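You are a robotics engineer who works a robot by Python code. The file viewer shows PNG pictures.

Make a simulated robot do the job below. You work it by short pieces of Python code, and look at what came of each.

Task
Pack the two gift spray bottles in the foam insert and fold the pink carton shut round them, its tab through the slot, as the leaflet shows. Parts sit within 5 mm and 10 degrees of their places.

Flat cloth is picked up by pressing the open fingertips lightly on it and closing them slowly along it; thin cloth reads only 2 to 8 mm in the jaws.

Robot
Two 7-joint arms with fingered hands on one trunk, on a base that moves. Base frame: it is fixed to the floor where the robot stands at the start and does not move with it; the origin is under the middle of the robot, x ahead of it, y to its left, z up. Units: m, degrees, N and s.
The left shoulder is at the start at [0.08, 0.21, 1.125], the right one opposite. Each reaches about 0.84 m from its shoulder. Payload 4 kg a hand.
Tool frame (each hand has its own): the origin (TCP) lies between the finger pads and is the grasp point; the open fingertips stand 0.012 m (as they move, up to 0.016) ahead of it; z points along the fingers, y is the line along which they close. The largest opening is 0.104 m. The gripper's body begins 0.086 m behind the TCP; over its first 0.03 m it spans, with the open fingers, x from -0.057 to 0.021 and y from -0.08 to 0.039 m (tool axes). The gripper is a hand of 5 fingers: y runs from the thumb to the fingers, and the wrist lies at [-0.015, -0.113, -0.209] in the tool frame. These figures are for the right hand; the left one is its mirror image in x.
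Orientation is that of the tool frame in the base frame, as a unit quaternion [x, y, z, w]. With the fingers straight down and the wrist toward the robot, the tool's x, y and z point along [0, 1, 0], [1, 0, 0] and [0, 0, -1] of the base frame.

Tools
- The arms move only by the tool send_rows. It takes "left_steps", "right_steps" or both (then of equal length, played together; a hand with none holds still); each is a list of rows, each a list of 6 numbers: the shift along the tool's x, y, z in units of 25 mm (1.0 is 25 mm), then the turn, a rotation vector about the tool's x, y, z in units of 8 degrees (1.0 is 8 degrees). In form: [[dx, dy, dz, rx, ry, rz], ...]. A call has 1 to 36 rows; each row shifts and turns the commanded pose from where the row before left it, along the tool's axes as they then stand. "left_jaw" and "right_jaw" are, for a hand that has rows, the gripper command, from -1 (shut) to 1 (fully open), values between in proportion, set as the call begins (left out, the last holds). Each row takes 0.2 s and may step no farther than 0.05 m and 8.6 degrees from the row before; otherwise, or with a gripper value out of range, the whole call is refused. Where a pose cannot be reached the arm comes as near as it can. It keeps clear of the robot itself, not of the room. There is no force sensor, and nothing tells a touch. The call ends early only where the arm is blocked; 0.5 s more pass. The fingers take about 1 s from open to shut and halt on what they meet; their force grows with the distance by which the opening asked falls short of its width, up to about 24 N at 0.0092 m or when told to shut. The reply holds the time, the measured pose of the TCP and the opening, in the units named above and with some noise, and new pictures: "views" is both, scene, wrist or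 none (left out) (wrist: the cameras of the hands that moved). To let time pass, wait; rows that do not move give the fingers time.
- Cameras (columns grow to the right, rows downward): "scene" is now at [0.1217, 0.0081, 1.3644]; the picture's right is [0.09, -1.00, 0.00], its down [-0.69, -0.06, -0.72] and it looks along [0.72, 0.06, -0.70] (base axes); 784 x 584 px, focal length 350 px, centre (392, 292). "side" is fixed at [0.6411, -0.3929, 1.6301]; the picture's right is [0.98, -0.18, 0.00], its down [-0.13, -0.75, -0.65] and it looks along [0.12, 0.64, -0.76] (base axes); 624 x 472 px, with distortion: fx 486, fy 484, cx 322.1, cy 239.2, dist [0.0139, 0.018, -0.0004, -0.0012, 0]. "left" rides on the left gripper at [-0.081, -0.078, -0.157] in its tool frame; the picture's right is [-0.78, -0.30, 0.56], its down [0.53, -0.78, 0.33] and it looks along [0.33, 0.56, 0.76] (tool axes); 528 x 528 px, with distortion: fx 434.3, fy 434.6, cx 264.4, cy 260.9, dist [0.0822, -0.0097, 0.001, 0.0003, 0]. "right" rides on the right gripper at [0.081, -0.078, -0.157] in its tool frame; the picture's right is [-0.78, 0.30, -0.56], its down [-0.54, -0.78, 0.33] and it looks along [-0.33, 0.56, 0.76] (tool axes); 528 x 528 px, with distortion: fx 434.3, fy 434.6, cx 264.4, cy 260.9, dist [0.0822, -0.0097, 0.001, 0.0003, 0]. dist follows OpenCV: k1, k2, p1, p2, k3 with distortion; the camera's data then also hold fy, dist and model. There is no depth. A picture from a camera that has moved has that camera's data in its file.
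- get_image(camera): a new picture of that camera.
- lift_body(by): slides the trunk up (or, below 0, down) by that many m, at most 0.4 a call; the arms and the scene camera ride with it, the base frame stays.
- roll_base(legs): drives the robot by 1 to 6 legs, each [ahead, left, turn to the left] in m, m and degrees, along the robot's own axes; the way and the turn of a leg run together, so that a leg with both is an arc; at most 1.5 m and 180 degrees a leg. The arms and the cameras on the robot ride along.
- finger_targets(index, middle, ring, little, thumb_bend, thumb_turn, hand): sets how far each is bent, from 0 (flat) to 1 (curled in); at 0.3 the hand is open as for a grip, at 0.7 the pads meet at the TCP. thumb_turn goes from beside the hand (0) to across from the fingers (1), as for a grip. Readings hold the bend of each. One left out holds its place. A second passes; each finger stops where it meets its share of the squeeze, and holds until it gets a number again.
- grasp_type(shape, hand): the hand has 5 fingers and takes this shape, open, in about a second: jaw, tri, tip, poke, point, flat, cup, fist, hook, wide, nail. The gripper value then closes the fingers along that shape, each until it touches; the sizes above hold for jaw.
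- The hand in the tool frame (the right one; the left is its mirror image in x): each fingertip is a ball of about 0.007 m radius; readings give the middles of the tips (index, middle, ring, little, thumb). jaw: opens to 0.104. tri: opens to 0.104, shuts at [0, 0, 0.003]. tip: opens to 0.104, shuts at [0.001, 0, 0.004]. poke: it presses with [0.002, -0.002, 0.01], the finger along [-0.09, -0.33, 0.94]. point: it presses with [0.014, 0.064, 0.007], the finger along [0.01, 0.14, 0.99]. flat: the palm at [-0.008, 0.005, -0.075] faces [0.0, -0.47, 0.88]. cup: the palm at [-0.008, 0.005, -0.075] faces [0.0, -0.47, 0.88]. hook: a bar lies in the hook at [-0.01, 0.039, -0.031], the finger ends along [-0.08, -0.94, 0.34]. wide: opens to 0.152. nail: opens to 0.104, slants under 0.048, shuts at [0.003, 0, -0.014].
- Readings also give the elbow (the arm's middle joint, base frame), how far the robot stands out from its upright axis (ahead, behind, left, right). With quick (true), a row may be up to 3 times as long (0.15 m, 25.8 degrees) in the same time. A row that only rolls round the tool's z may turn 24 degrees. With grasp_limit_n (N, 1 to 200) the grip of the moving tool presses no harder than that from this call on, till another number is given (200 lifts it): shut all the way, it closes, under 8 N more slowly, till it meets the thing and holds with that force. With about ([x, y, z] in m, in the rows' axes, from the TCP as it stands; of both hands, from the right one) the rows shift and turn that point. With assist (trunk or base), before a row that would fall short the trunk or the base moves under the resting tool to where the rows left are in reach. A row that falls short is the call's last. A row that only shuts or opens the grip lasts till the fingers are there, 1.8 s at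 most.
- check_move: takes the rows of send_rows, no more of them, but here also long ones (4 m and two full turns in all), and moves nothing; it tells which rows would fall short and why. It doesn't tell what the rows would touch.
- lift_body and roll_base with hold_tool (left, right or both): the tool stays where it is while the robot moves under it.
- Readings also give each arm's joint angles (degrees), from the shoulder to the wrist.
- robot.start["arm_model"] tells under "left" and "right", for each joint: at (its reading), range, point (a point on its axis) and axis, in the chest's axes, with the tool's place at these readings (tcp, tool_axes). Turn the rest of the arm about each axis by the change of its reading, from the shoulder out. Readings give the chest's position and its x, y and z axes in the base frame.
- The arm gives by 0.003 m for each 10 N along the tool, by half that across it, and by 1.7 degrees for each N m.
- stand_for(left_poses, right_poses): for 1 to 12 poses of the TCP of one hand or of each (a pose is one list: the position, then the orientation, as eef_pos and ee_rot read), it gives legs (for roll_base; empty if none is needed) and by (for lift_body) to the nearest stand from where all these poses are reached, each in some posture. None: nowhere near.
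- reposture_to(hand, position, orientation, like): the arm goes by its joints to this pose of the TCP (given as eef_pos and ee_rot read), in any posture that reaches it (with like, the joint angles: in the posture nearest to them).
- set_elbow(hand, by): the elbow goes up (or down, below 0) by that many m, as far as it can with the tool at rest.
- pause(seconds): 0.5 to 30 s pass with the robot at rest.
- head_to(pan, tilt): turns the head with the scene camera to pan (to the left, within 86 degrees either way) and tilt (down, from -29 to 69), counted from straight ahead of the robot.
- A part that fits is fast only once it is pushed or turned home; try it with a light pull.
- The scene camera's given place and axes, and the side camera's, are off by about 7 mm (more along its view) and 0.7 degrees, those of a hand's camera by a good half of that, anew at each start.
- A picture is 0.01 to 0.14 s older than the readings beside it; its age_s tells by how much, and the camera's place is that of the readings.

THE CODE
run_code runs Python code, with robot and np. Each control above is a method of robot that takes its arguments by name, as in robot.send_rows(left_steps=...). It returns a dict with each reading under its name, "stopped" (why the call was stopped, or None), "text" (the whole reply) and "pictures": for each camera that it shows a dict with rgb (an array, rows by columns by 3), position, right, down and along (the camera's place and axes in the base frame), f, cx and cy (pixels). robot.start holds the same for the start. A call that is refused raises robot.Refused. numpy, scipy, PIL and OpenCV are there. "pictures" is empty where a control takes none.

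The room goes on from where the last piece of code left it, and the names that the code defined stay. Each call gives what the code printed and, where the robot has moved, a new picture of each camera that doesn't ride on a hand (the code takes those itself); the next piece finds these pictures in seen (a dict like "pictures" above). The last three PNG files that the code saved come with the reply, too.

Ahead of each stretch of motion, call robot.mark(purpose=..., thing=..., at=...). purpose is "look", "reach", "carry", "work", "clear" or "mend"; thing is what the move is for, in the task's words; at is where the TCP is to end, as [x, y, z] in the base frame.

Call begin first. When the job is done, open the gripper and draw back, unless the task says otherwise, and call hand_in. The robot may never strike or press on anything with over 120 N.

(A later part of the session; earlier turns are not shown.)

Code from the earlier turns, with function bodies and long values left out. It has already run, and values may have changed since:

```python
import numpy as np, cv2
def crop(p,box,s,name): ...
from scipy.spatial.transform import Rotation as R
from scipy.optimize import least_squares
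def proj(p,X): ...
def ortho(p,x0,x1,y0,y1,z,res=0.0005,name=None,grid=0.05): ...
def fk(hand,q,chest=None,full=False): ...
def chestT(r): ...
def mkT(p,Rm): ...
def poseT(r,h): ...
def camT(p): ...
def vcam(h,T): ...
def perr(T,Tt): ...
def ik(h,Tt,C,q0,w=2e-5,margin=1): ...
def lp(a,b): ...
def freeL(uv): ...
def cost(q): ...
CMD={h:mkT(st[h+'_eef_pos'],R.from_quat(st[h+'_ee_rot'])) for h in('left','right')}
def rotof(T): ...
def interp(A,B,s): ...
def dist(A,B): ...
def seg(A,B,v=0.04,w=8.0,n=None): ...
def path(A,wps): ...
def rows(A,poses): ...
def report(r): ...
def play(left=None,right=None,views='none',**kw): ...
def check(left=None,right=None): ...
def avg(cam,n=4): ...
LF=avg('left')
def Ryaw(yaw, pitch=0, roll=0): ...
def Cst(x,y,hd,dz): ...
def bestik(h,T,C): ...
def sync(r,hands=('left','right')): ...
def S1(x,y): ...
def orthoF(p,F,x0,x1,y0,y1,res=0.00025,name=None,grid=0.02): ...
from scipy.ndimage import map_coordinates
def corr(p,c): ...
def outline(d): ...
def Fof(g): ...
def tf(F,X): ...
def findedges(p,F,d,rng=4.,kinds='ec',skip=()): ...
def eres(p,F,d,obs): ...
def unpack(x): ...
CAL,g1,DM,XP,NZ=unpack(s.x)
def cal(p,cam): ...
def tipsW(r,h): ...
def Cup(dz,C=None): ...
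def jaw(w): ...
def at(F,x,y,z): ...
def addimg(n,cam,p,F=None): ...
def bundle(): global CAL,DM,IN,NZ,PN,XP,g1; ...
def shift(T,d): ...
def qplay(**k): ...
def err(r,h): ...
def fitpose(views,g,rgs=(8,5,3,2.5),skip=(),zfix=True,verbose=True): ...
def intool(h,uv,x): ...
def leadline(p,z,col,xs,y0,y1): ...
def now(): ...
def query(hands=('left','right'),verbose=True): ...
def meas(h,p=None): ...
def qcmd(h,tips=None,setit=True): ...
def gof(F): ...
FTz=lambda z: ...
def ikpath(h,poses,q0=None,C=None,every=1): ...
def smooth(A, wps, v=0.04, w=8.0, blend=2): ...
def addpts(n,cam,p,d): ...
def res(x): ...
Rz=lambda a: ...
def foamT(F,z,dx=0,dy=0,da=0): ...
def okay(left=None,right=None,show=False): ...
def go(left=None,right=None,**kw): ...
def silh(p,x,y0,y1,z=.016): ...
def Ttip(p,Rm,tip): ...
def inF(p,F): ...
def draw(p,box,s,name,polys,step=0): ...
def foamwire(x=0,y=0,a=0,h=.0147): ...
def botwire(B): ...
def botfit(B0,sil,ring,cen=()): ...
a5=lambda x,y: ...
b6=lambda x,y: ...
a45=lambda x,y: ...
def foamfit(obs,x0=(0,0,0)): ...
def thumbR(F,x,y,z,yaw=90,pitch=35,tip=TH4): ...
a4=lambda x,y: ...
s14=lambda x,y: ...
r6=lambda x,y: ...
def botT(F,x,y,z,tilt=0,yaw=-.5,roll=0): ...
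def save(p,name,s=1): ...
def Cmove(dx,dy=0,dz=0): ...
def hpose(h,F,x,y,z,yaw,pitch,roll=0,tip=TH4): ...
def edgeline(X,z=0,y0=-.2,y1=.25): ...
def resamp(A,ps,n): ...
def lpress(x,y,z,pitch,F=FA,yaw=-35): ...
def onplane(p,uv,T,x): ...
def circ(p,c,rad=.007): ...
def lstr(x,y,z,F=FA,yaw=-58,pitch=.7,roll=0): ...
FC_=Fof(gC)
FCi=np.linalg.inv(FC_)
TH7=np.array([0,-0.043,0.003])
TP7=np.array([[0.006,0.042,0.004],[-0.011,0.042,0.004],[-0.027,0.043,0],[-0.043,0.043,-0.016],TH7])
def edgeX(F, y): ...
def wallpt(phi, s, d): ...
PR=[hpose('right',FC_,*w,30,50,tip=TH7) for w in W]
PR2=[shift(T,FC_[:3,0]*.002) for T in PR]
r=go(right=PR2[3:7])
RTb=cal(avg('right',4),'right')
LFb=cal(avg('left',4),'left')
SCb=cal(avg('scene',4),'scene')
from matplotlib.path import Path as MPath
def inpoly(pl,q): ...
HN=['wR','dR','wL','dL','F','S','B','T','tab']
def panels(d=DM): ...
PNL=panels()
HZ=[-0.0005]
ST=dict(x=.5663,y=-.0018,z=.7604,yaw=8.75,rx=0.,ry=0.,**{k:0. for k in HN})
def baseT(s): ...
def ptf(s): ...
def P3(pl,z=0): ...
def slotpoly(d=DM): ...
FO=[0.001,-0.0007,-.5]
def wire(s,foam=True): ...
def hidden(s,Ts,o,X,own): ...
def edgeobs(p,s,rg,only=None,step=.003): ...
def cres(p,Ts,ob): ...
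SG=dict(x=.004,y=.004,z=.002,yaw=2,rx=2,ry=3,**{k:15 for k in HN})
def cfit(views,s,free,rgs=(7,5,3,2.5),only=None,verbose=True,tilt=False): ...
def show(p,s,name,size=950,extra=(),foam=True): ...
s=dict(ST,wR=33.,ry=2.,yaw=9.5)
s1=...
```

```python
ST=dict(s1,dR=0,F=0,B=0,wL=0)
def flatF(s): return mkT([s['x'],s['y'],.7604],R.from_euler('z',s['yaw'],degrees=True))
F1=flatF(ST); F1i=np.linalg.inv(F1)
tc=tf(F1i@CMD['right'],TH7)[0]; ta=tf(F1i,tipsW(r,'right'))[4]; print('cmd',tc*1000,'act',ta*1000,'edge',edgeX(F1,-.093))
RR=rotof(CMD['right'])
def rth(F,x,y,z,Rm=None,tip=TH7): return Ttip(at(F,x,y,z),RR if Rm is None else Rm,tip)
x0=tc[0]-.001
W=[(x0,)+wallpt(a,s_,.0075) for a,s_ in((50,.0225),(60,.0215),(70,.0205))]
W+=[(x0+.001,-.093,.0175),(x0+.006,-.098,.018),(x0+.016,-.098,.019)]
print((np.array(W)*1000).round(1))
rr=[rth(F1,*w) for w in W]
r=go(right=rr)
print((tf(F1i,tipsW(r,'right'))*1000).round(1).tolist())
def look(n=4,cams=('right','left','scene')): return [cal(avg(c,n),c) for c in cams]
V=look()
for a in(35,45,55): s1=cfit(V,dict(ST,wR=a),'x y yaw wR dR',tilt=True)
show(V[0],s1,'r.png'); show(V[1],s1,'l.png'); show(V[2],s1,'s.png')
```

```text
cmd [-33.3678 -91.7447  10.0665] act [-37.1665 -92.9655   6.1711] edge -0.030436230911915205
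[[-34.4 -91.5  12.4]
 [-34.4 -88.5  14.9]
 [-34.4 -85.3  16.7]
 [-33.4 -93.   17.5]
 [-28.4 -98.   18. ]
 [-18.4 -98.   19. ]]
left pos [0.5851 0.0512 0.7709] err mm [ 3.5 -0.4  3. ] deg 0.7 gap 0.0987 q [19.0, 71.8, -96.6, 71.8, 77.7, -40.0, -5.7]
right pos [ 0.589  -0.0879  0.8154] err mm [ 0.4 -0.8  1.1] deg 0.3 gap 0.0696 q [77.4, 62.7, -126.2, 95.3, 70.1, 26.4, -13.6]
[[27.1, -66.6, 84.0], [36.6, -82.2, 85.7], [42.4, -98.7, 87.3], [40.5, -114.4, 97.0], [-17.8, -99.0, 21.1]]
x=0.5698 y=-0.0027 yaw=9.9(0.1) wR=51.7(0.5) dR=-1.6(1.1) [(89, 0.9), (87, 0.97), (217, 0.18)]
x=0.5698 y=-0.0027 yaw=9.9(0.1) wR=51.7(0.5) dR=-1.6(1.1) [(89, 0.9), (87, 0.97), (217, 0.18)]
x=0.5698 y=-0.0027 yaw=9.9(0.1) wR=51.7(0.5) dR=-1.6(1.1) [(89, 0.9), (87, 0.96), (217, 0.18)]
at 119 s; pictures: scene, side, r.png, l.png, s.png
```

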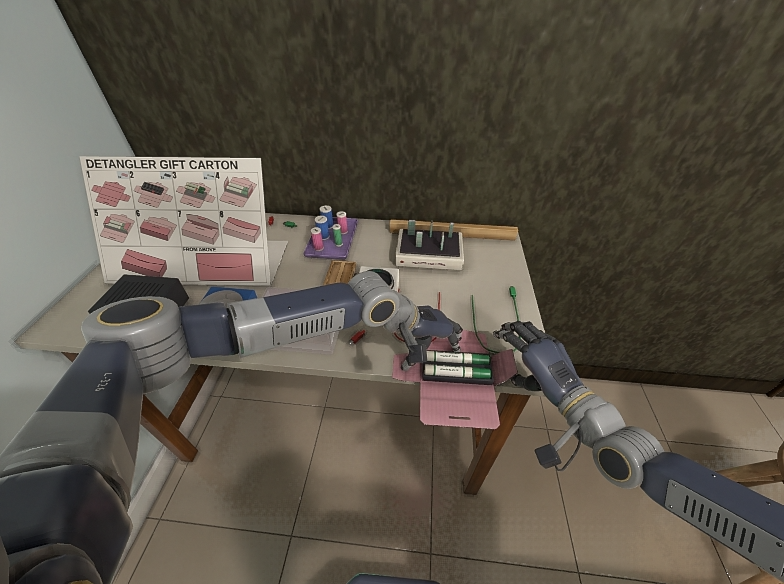

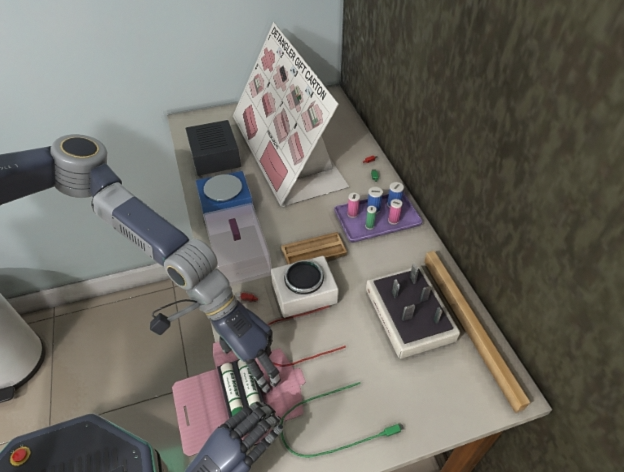

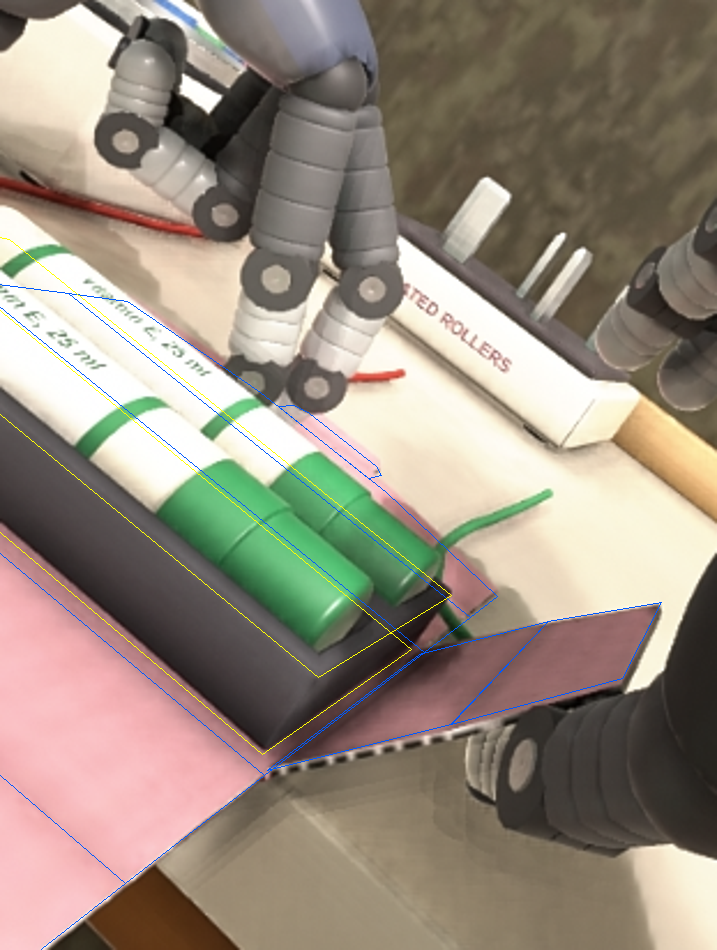

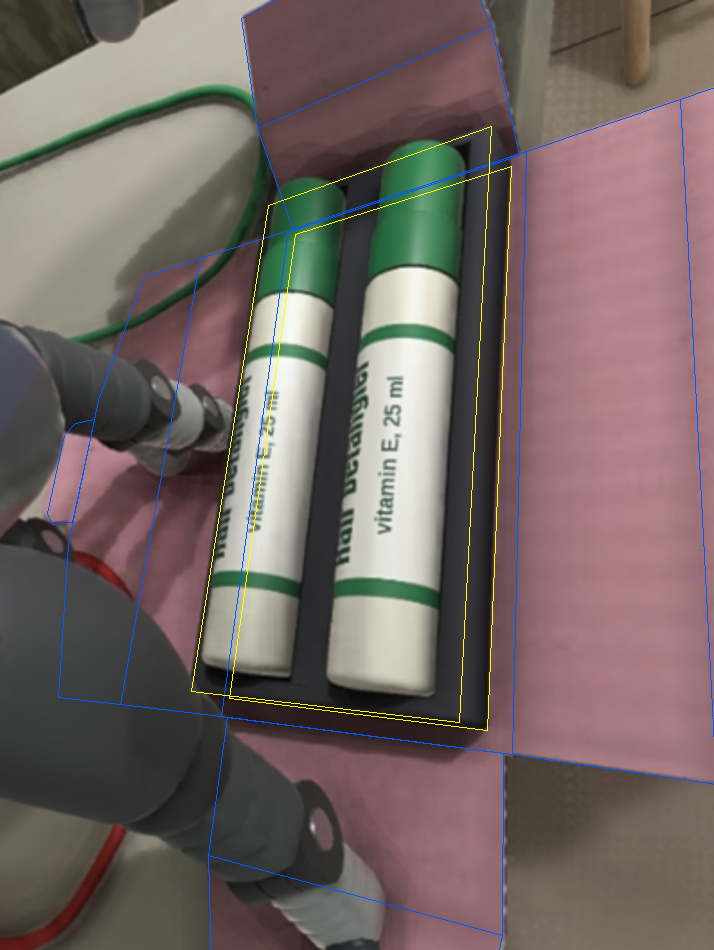

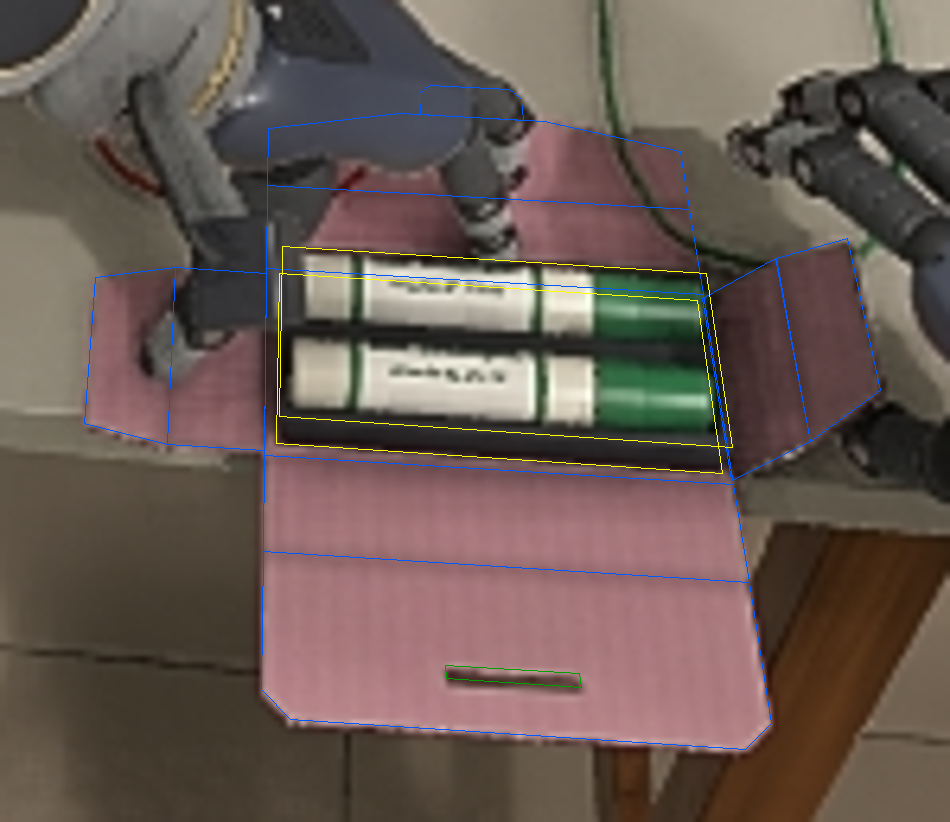

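```python
ST=dict(s1,dR=0); F1=flatF(ST); F1i=np.linalg.inv(F1)
W=[(-.018,)+wallpt(a,s_,.0088) for a,s_ in((63,.031),(75,.0285),(87,.0265),(97,.025),(105,.024))]
print((np.array(W)*1000).round(1))
r=go(right=[rth(F1,*w) for w in W])
print((tf(F1i,tipsW(r,'right'))*1000).round(1).tolist())
V=look()
for a in(90,100): s1=cfit(V,dict(ST,wR=a),'x y yaw wR dR',tilt=True)
show(V[0],s1,'r.png'); show(V[1],s1,'l.png'); show(V[2],s1,'s.png')
```

```text
[[-18.  -93.2  23.6]
 [-18.  -87.2  25.3]
 [-18.  -81.5  26. ]
 [-18.  -77.   25.9]
 [-18.  -73.6  25.5]]
left pos [0.5848 0.0509 0.7714] err mm [ 3.2 -0.7  3.5] deg 0.8 gap 0.1024 q [19.0, 71.8, -96.6, 71.8, 77.8, -40.0, -5.8]
right pos [ 0.5845 -0.0629  0.8211] err mm [ 0.  -0.5  0.4] deg 0.3 gap 0.0697 q [78.3, 57.2, -122.8, 97.7, 73.0, 20.6, -21.7]
[[27.1, -41.7, 89.7], [36.5, -57.3, 91.4], [42.4, -73.8, 93.0], [40.6, -89.5, 102.7], [-18.1, -74.5, 25.9]]
x=0.5696 y=-0.0023 yaw=9.7(0.1) wR=98.1(0.6) dR=-2.7(1.3) [(93, 0.82), (109, 0.52), (205, 0.2)]
x=0.5695 y=-0.0023 yaw=9.7(0.1) wR=98.2(0.5) dR=-3.1(1.2) [(93, 0.76), (109, 0.54), (205, 0.2)]
at 121 s; pictures: scene, side, r.png, l.png, s.png
```

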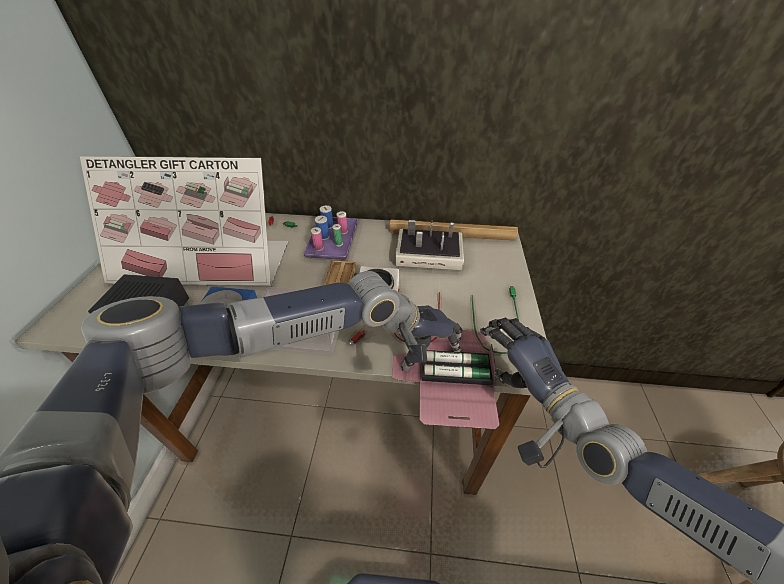

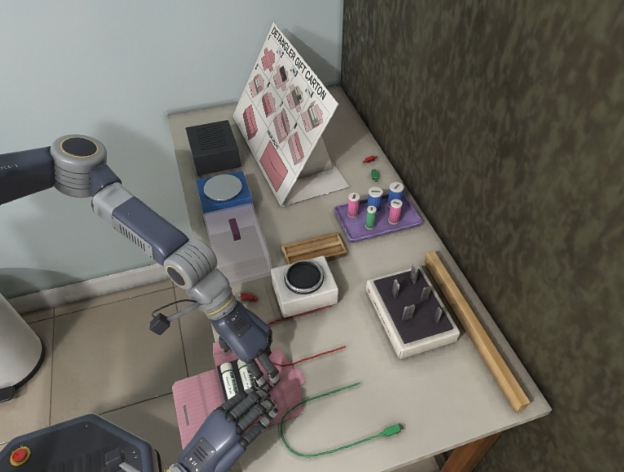

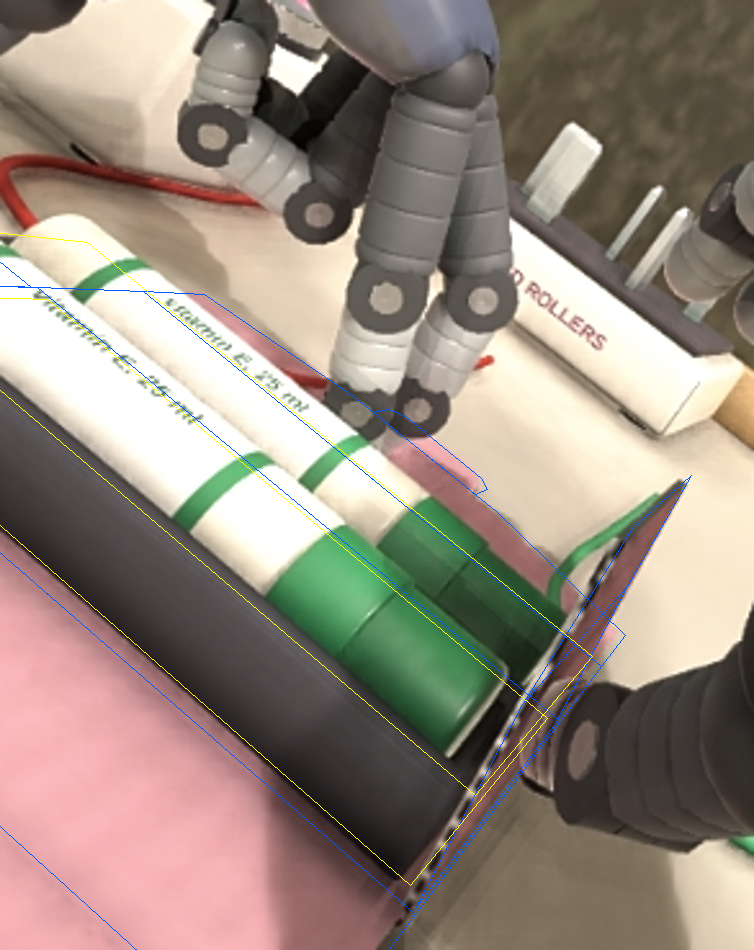

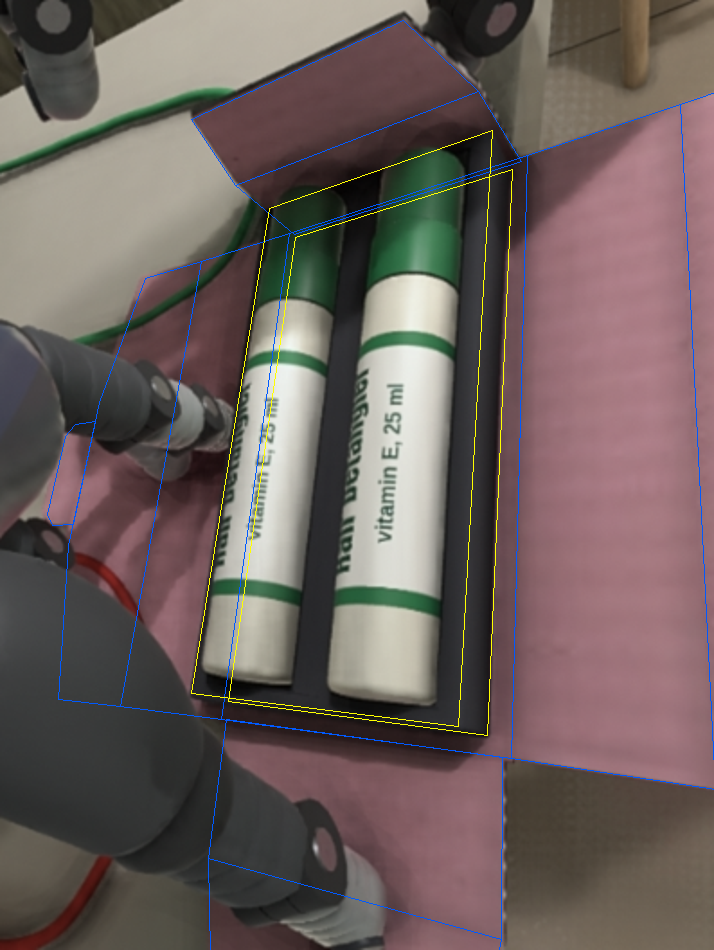

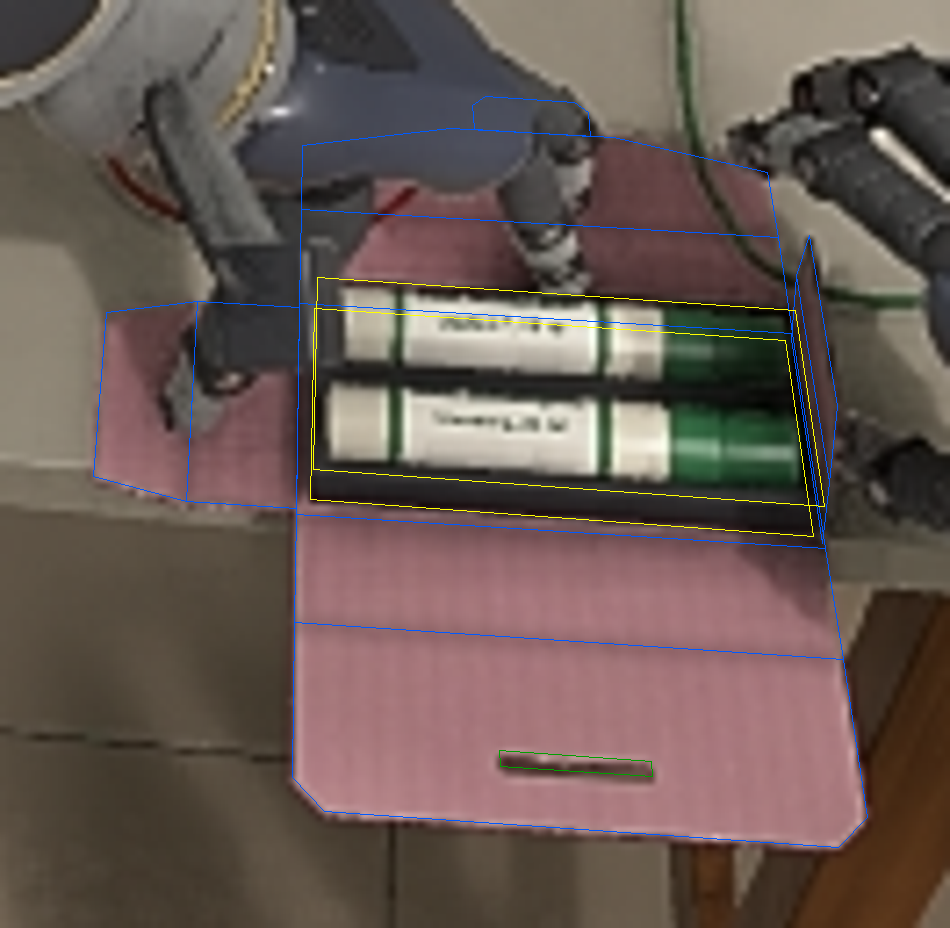

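```python
ST=dict(s1,dR=0); F1=flatF(ST); F1i=np.linalg.inv(F1)
tc=tf(F1i@CMD['right'],TH7)[0]; print(tc)
rW=[(tc[0],tc[1]+.002,tc[2]-.0003),(tc[0],tc[1]+.002,tc[2]-.0003),(-.022,-.084,.026),(-.036,-.090,.028),(-.052,-.084,.032),(-.057,-.068,.037),(-.055,-.05,.042),(-.044,-.037,.046),(-.028,-.031,.046),(-.017,-.030,.042)]
rr=[rth(F1,*w) for w in rW]
TL7=np.array([0,-0.043,0.003])
RL=Ryaw(ST['yaw']-30,50)
def lth(F,x,y,z,Rm=None,tip=TL7): return Ttip(at(F,x,y,z),RL if Rm is None else Rm,tip)
Lup=shift(CMD['left'],[0,0,.02]); Lm=hpose('left',F1,-.035,.112,.04,-45,18,tip=TL7); Le=lth(F1,-.058,.100,-.004)
l=[CMD['left']]*2+smooth(CMD['left'],[(Lup,.01,8),Lm,Le],blend=1)
n=max(len(l),len(rr)); rr=rr[:5]+resamp(rr[4],rr[5:],n-5)
TPL=np.array([[-.0076,.0415,.0038],[.0362,-.0076,-.062],TL7])
for a,b in zip(l,rr): print((tf(F1i@a,TPL)*1000).round(0).tolist(),(tf(F1i@b,TP7[[0,4]])*1000).round(0).tolist())
print(okay(l,rr,show=True),ikpath('left',l),ikpath('right',rr))
```

```text
[-0.0175 -0.0741  0.0255]
[[35.0, 11.0, 4.0], [48.0, 77.0, 69.0], [-1.0, 88.0, 4.0]] [[28.0, -40.0, 90.0], [-18.0, -72.0, 25.0]]
[[35.0, 11.0, 4.0], [48.0, 77.0, 69.0], [-1.0, 88.0, 4.0]] [[28.0, -40.0, 90.0], [-18.0, -72.0, 25.0]]
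[[35.0, 11.0, 14.0], [48.0, 77.0, 79.0], [-1.0, 88.0, 14.0]] [[24.0, -52.0, 90.0], [-22.0, -84.0, 26.0]]
[[34.0, 14.0, 25.0], [44.0, 81.0, 89.0], [-4.0, 90.0, 23.0]] [[10.0, -58.0, 92.0], [-36.0, -90.0, 28.0]]
[[29.0, 24.0, 38.0], [33.0, 94.0, 98.0], [-13.0, 97.0, 29.0]] [[-6.0, -52.0, 96.0], [-52.0, -84.0, 32.0]]
[[23.0, 36.0, 52.0], [17.0, 112.0, 106.0], [-24.0, 105.0, 35.0]] [[-10.0, -40.0, 100.0], [-56.0, -73.0, 36.0]]
[[17.0, 47.0, 62.0], [1.0, 125.0, 109.0], [-34.0, 110.0, 36.0]] [[-11.0, -28.0, 104.0], [-56.0, -60.0, 39.0]]
[[11.0, 52.0, 65.0], [-13.0, 133.0, 105.0], [-41.0, 110.0, 31.0]] [[-8.0, -16.0, 107.0], [-53.0, -48.0, 43.0]]
[[6.0, 55.0, 64.0], [-26.0, 137.0, 96.0], [-46.0, 108.0, 21.0]] [[-0.0, -7.0, 110.0], [-46.0, -39.0, 45.0]]
[[-0.0, 59.0, 63.0], [-39.0, 140.0, 86.0], [-50.0, 105.0, 13.0]] [[11.0, -1.0, 110.0], [-35.0, -34.0, 46.0]]
[[-7.0, 62.0, 62.0], [-51.0, 143.0, 76.0], [-54.0, 103.0, 4.0]] [[21.0, 1.0, 109.0], [-25.0, -31.0, 45.0]]
[[-14.0, 66.0, 60.0], [-63.0, 145.0, 65.0], [-58.0, 100.0, -4.0]] [[29.0, 2.0, 106.0], [-17.0, -30.0, 42.0]]
every row is in reach
True (array([  82.,   23., -126.,   97.,  -84.,  -15.,  104.]), array([0., 0.]), array([0.0642, 0.351 , 0.8538])) (array([  83.,   39., -113.,  101.,   78.,    3.,  -43.]), array([0., 0.]), array([ 0.1851, -0.3812,  0.8956]))
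at 121 s; pictures: scene, side
```

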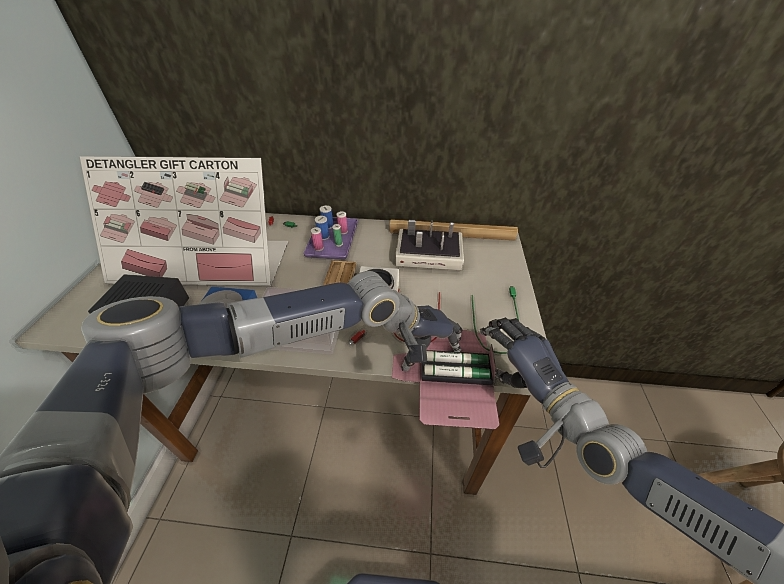

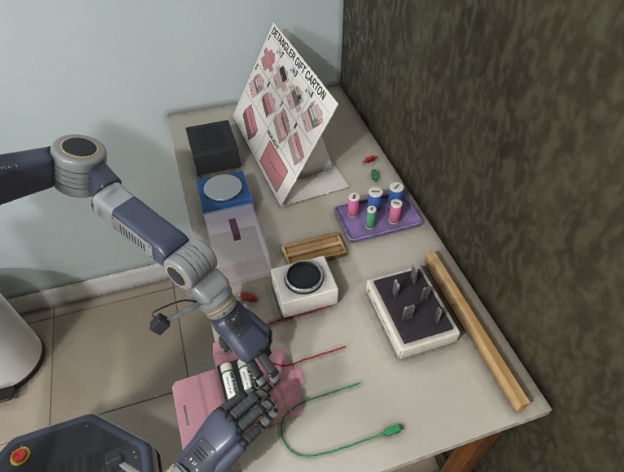

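```python
Lup=shift(CMD['left'],[0,0,.033])
l=[CMD['left']]*2+[shift(CMD['left'],[0,0,z]) for z in(.006,.018,.033)]
robot.mark(purpose='work',thing='right end wall: overbend and release',at=[float(x) for x in rr[4][:3,3]])
r=go(l,rr[:5])
V=look()
for a in(80,90): s1=cfit(V,dict(ST,wR=a),'x y yaw wR dR',rgs=(10,7,5,3,2.5))
show(V[0],s1,'r.png'); show(V[1],s1,'l.png'); show(V[2],s1,'s.png')
```

```text
left pos [0.5833 0.0506 0.801 ] err mm [ 1.7 -1.   0.1] deg 0.2 gap 0.098 q [19.4, 74.8, -94.5, 74.2, 78.9, -44.1, -4.2]
right pos [ 0.5535 -0.079   0.8279] err mm [ 1.3 -1.1  0.6] deg 0.3 gap 0.0698 q [85.0, 60.4, -128.7, 103.6, 72.0, 23.0, -21.8]
x=0.5664 y=0.0003 yaw=8.4(0.1) wR=65.8(1.0) dR=-1.3(2.3) [(77, 1.58), (124, 0.57), (224, 0.3)]
x=0.5677 y=0.0014 yaw=9.4(0.1) wR=83.4(0.9) dR=29.3(3.0) [(63, 1.01), (73, 0.66), (207, 0.23)]
at 122 s; pictures: scene, side, r.png, l.png, s.png
```

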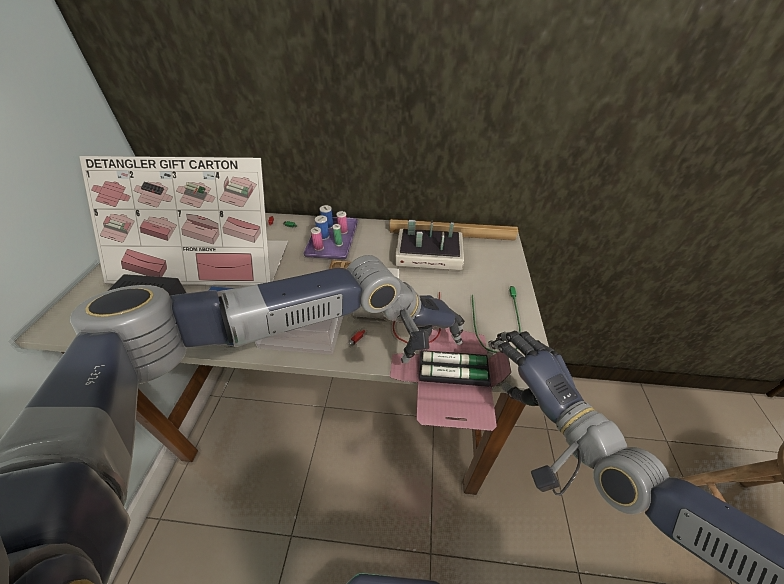

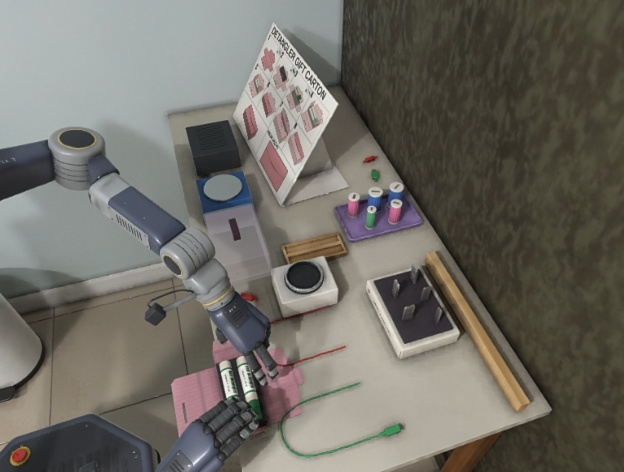

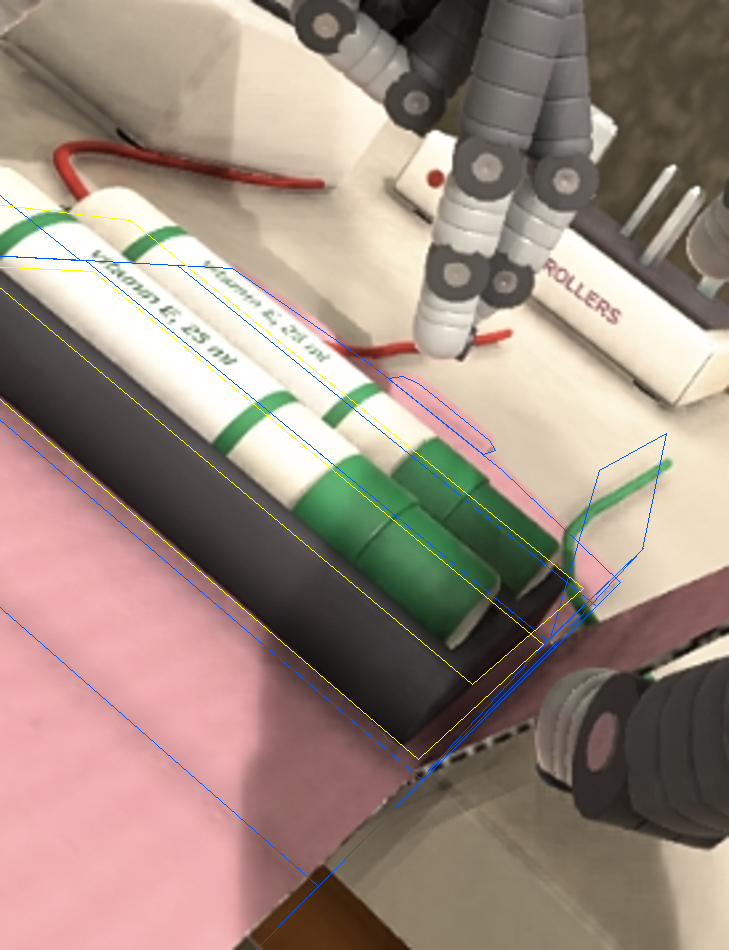

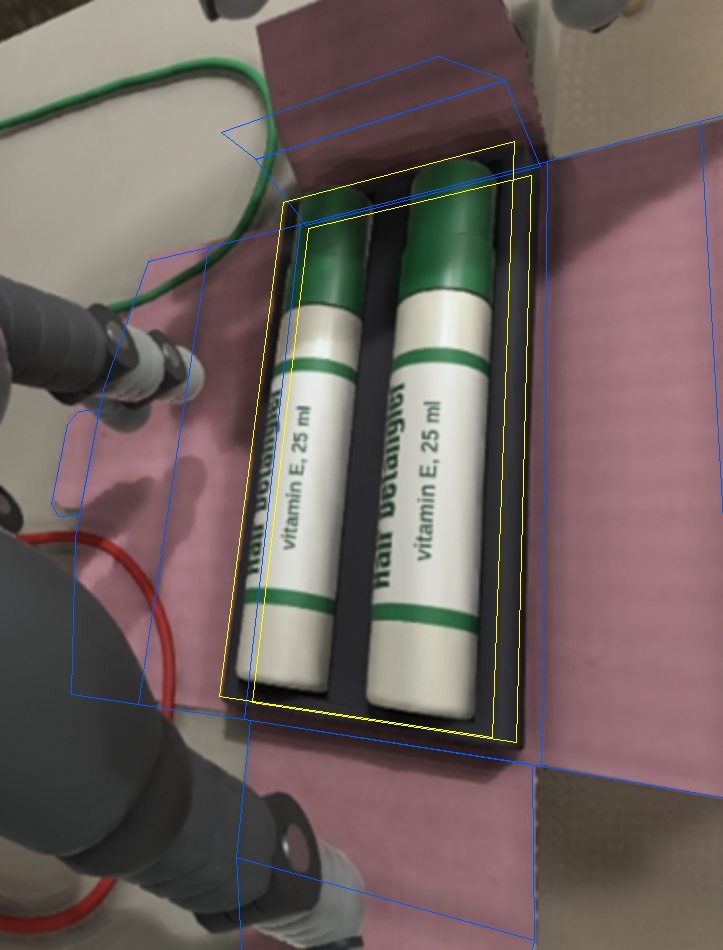

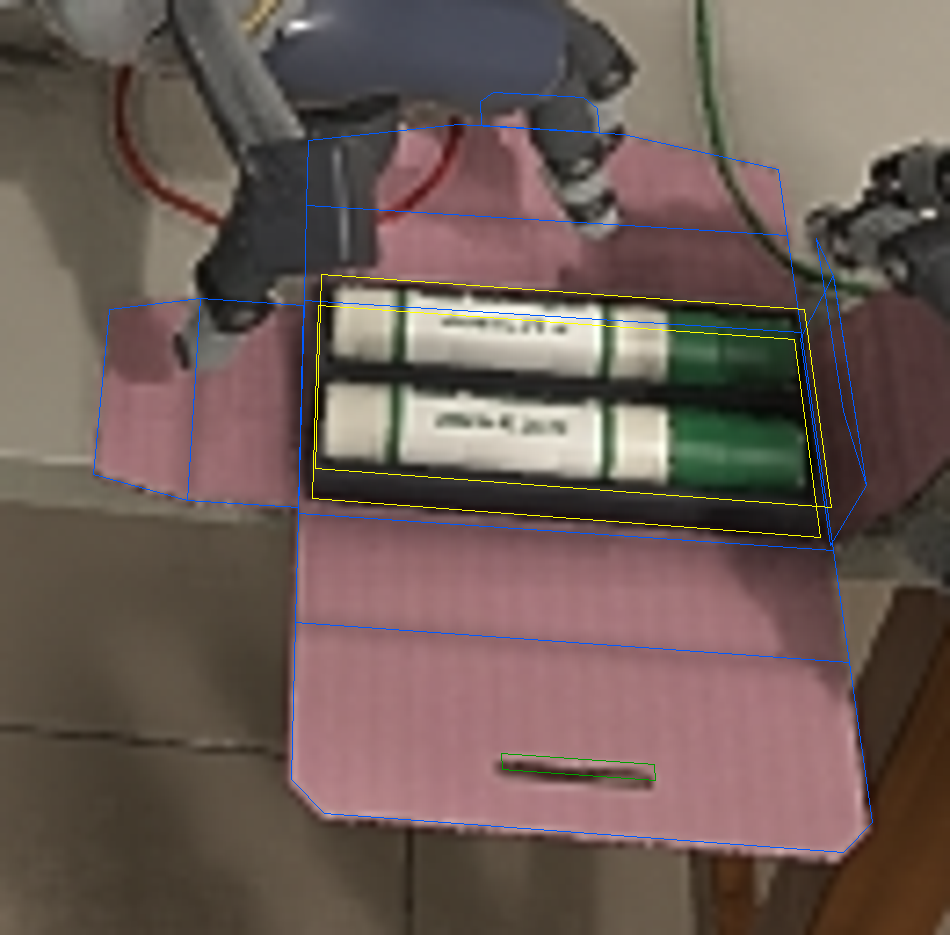

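```python
for a in(50,62): s1=cfit(V,dict(ST,wR=a,x=.5664,y=.0003,yaw=8.4),'x y yaw wR dR',rgs=(7,5,3,2.5))
for v in V: cfit([v],s1,'x y yaw wR',rgs=(5,3,2.5))
show(V[0],s1,'r.png'); show(V[1],s1,'l.png')
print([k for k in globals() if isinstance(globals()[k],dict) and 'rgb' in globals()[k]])
save(LF,'s.png',1.8)
```

```text
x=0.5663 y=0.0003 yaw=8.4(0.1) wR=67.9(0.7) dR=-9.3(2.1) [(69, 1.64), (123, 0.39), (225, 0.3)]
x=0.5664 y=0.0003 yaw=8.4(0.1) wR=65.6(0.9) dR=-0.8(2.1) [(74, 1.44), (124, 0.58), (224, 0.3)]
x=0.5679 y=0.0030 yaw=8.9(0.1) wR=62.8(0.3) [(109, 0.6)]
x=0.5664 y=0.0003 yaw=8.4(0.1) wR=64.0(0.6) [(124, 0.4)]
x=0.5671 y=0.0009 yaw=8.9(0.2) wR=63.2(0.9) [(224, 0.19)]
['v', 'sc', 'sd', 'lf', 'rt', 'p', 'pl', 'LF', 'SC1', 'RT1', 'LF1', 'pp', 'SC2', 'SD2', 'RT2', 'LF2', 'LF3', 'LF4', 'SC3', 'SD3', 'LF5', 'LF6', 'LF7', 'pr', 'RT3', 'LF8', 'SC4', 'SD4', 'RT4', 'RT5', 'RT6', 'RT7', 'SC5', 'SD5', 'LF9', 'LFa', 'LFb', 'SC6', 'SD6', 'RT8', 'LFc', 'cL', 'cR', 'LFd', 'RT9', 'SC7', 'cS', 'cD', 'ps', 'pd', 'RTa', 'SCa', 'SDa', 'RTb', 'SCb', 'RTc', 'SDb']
at 122 s; pictures: r.png, l.png, s.png
```

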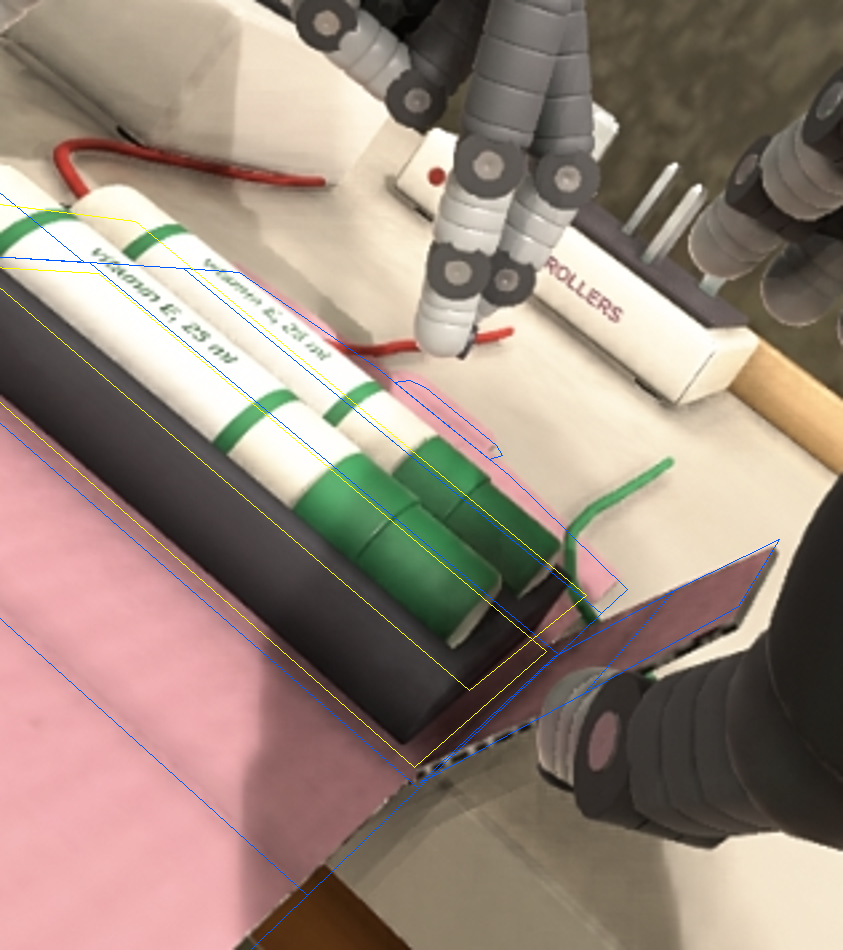

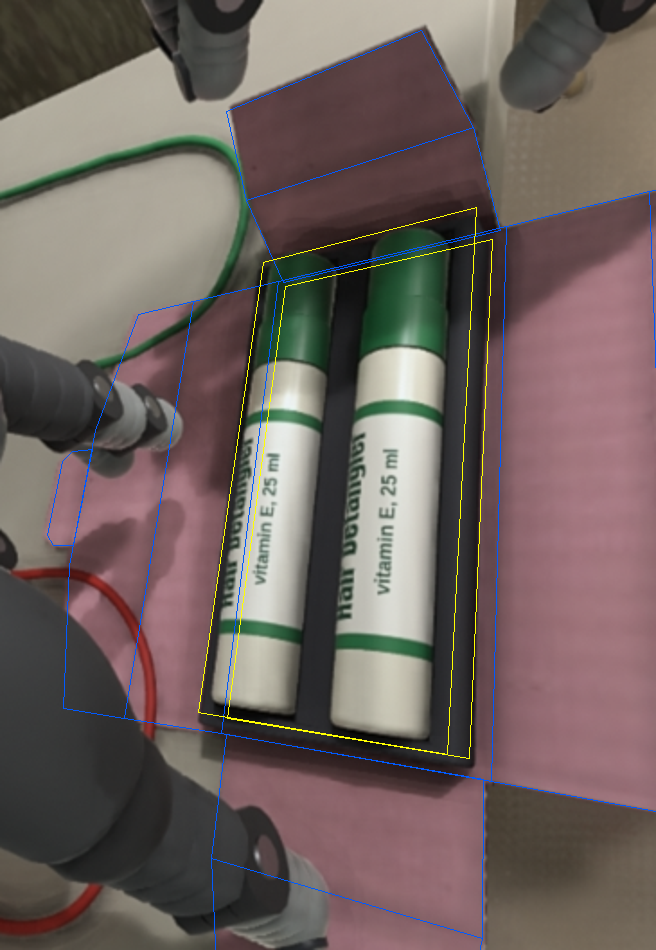

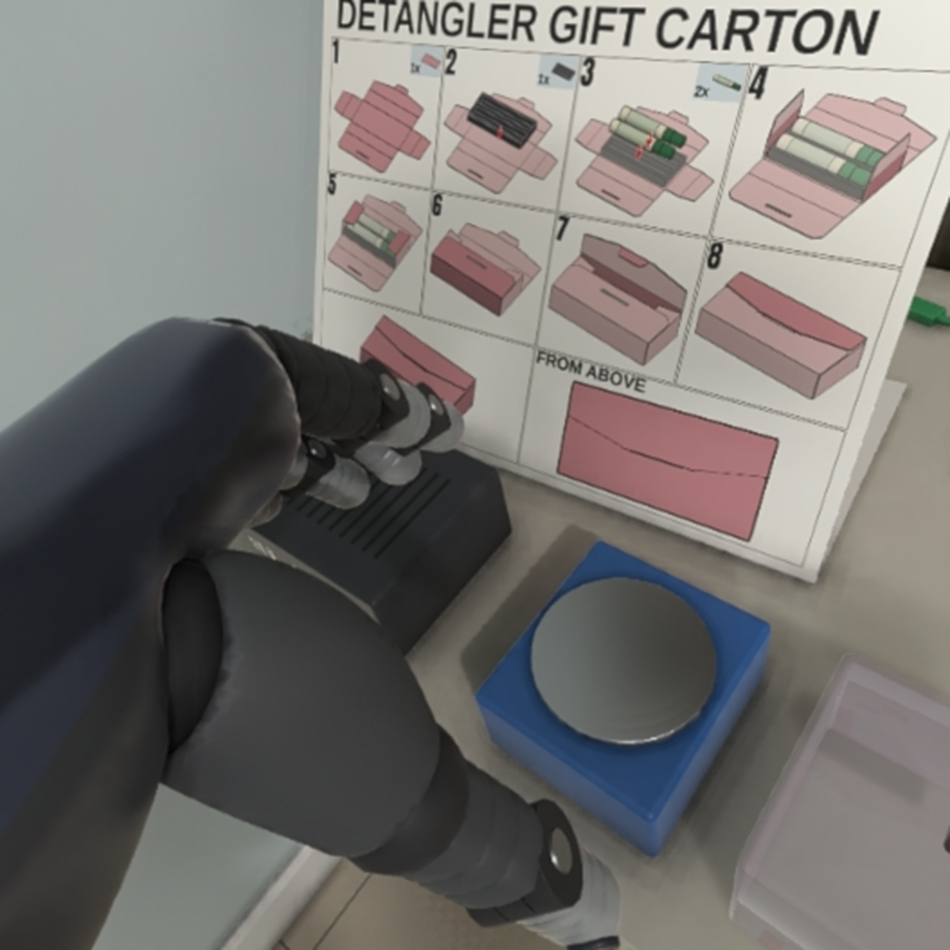

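```python
ST=dict(s1,x=.5668,y=.0009,yaw=8.65,wR=63.4,dR=0); F1=flatF(ST); F1i=np.linalg.inv(F1)
xe=edgeX(F1,.093); print('edge',xe,tf(F1i@CMD['right'],TH7))
RL=Ryaw(ST['yaw']-30,50)
Lm=hpose('left',F1,-.035,.112,.04,-45,18,tip=TL7); Le=lth(F1,-.060,.100,-.004)
l=smooth(CMD['left'],[Lm,Le],blend=1)+[lth(F1,xe-.024,.097,-.014),lth(F1,xe-.0135,.095,-.014)]
rW=[(-.053,-.07,.037),(-.05,-.052,.042),(-.040,-.038,.046),(-.027,-.031,.046),(-.017,-.030,.041)]
rr=resamp(CMD['right'],[rth(F1,*w) for w in rW],len(l)-2)+[rth(F1,-.016,-.03,.036),rth(F1,-.016,-.03,.0325)]
for a,b in zip(l,rr): print((tf(F1i@a,TPL)*1000).round(0).tolist(),(tf(F1i@b,TP7[[0,4]])*1000).round(0).tolist())
robot.mark(purpose='reach',thing='left end wall of the pink carton (right thumb holds the carton down)',at=[float(x) for x in l[-1][:3,3]])
r=go(l,rr,left_jaw=jaw(.07))
for h in('left','right'): print((tf(F1i,tipsW(r,h))*1000).round(1).tolist())
V=look(); s1=cfit(V,ST,'x y yaw wR wL')
for v in V: cfit([v],s1,'x y yaw',rgs=(5,3,2.5))
save(V[0],'r.png',1.7); save(V[1],'l.png',1.7); show(V[2],s1,'s.png')
```

```text
edge -0.023175979541764615 [[-0.0482 -0.0885  0.032 ]]
[[31.0, 22.0, 47.0], [33.0, 93.0, 107.0], [-12.0, 94.0, 38.0]] [[-6.0, -44.0, 100.0], [-51.0, -77.0, 35.0]]
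[[24.0, 35.0, 56.0], [17.0, 111.0, 110.0], [-24.0, 103.0, 39.0]] [[-7.0, -33.0, 103.0], [-52.0, -66.0, 38.0]]
[[17.0, 47.0, 63.0], [1.0, 125.0, 110.0], [-34.0, 109.0, 37.0]] [[-5.0, -21.0, 106.0], [-50.0, -54.0, 41.0]]
[[11.0, 52.0, 65.0], [-13.0, 133.0, 105.0], [-41.0, 110.0, 31.0]] [[-0.0, -12.0, 108.0], [-45.0, -45.0, 44.0]]
[[5.0, 55.0, 64.0], [-27.0, 137.0, 96.0], [-46.0, 108.0, 21.0]] [[7.0, -4.0, 110.0], [-38.0, -37.0, 46.0]]
[[-2.0, 59.0, 63.0], [-40.0, 140.0, 86.0], [-51.0, 105.0, 13.0]] [[15.0, 0.0, 110.0], [-30.0, -33.0, 46.0]]
[[-9.0, 62.0, 62.0], [-53.0, 143.0, 76.0], [-56.0, 103.0, 4.0]] [[22.0, 2.0, 109.0], [-23.0, -31.0, 44.0]]
[[-16.0, 66.0, 60.0], [-65.0, 145.0, 65.0], [-60.0, 100.0, -4.0]] [[28.0, 3.0, 105.0], [-17.0, -30.0, 41.0]]
[[-3.0, 63.0, 50.0], [-52.0, 142.0, 55.0], [-47.0, 97.0, -14.0]] [[29.0, 3.0, 100.0], [-16.0, -30.0, 36.0]]
[[7.0, 61.0, 50.0], [-42.0, 140.0, 55.0], [-37.0, 95.0, -14.0]] [[29.0, 3.0, 97.0], [-16.0, -30.0, 33.0]]
left pos [0.5403 0.0818 0.7814] err mm [0.4 1.7 0.1] deg 0.5 gap 0.07 q [41.3, -11.2, -50.9, 92.6, 84.2, -21.1, -94.2]
right pos [ 0.5758 -0.016   0.8294] err mm [ 0.5 -0.7  1.6] deg 0.2 gap 0.0684 q [80.8, 42.8, -116.9, 100.3, 81.5, 9.9, -43.0]
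[[7.4, 60.6, 50.4], [16.7, 76.7, 50.6], [-41.9, 129.2, 51.2], [-40.7, 141.7, 55.2], [-35.5, 96.6, -13.6]]
[[28.7, 2.4, 98.2], [38.5, -13.0, 100.0], [44.6, -29.4, 101.5], [43.0, -45.2, 111.2], [-13.3, -29.5, 36.5]]
x=0.5673 y=0.0012 yaw=8.6(0.1) wR=63.0(0.4) wL=0.6(0.4) [(55, 1.97), (67, 0.54), (154, 0.28)]
x=0.5659 y=0.0024 yaw=8.1(0.2) [(55, 0.68)]
x=0.5667 y=0.0006 yaw=8.3(0.1) [(69, 0.38)]
x=0.5673 y=0.0005 yaw=8.7(0.2) [(150, 0.23)]
at 126 s; pictures: scene, side, r.png, l.png, s.png
```

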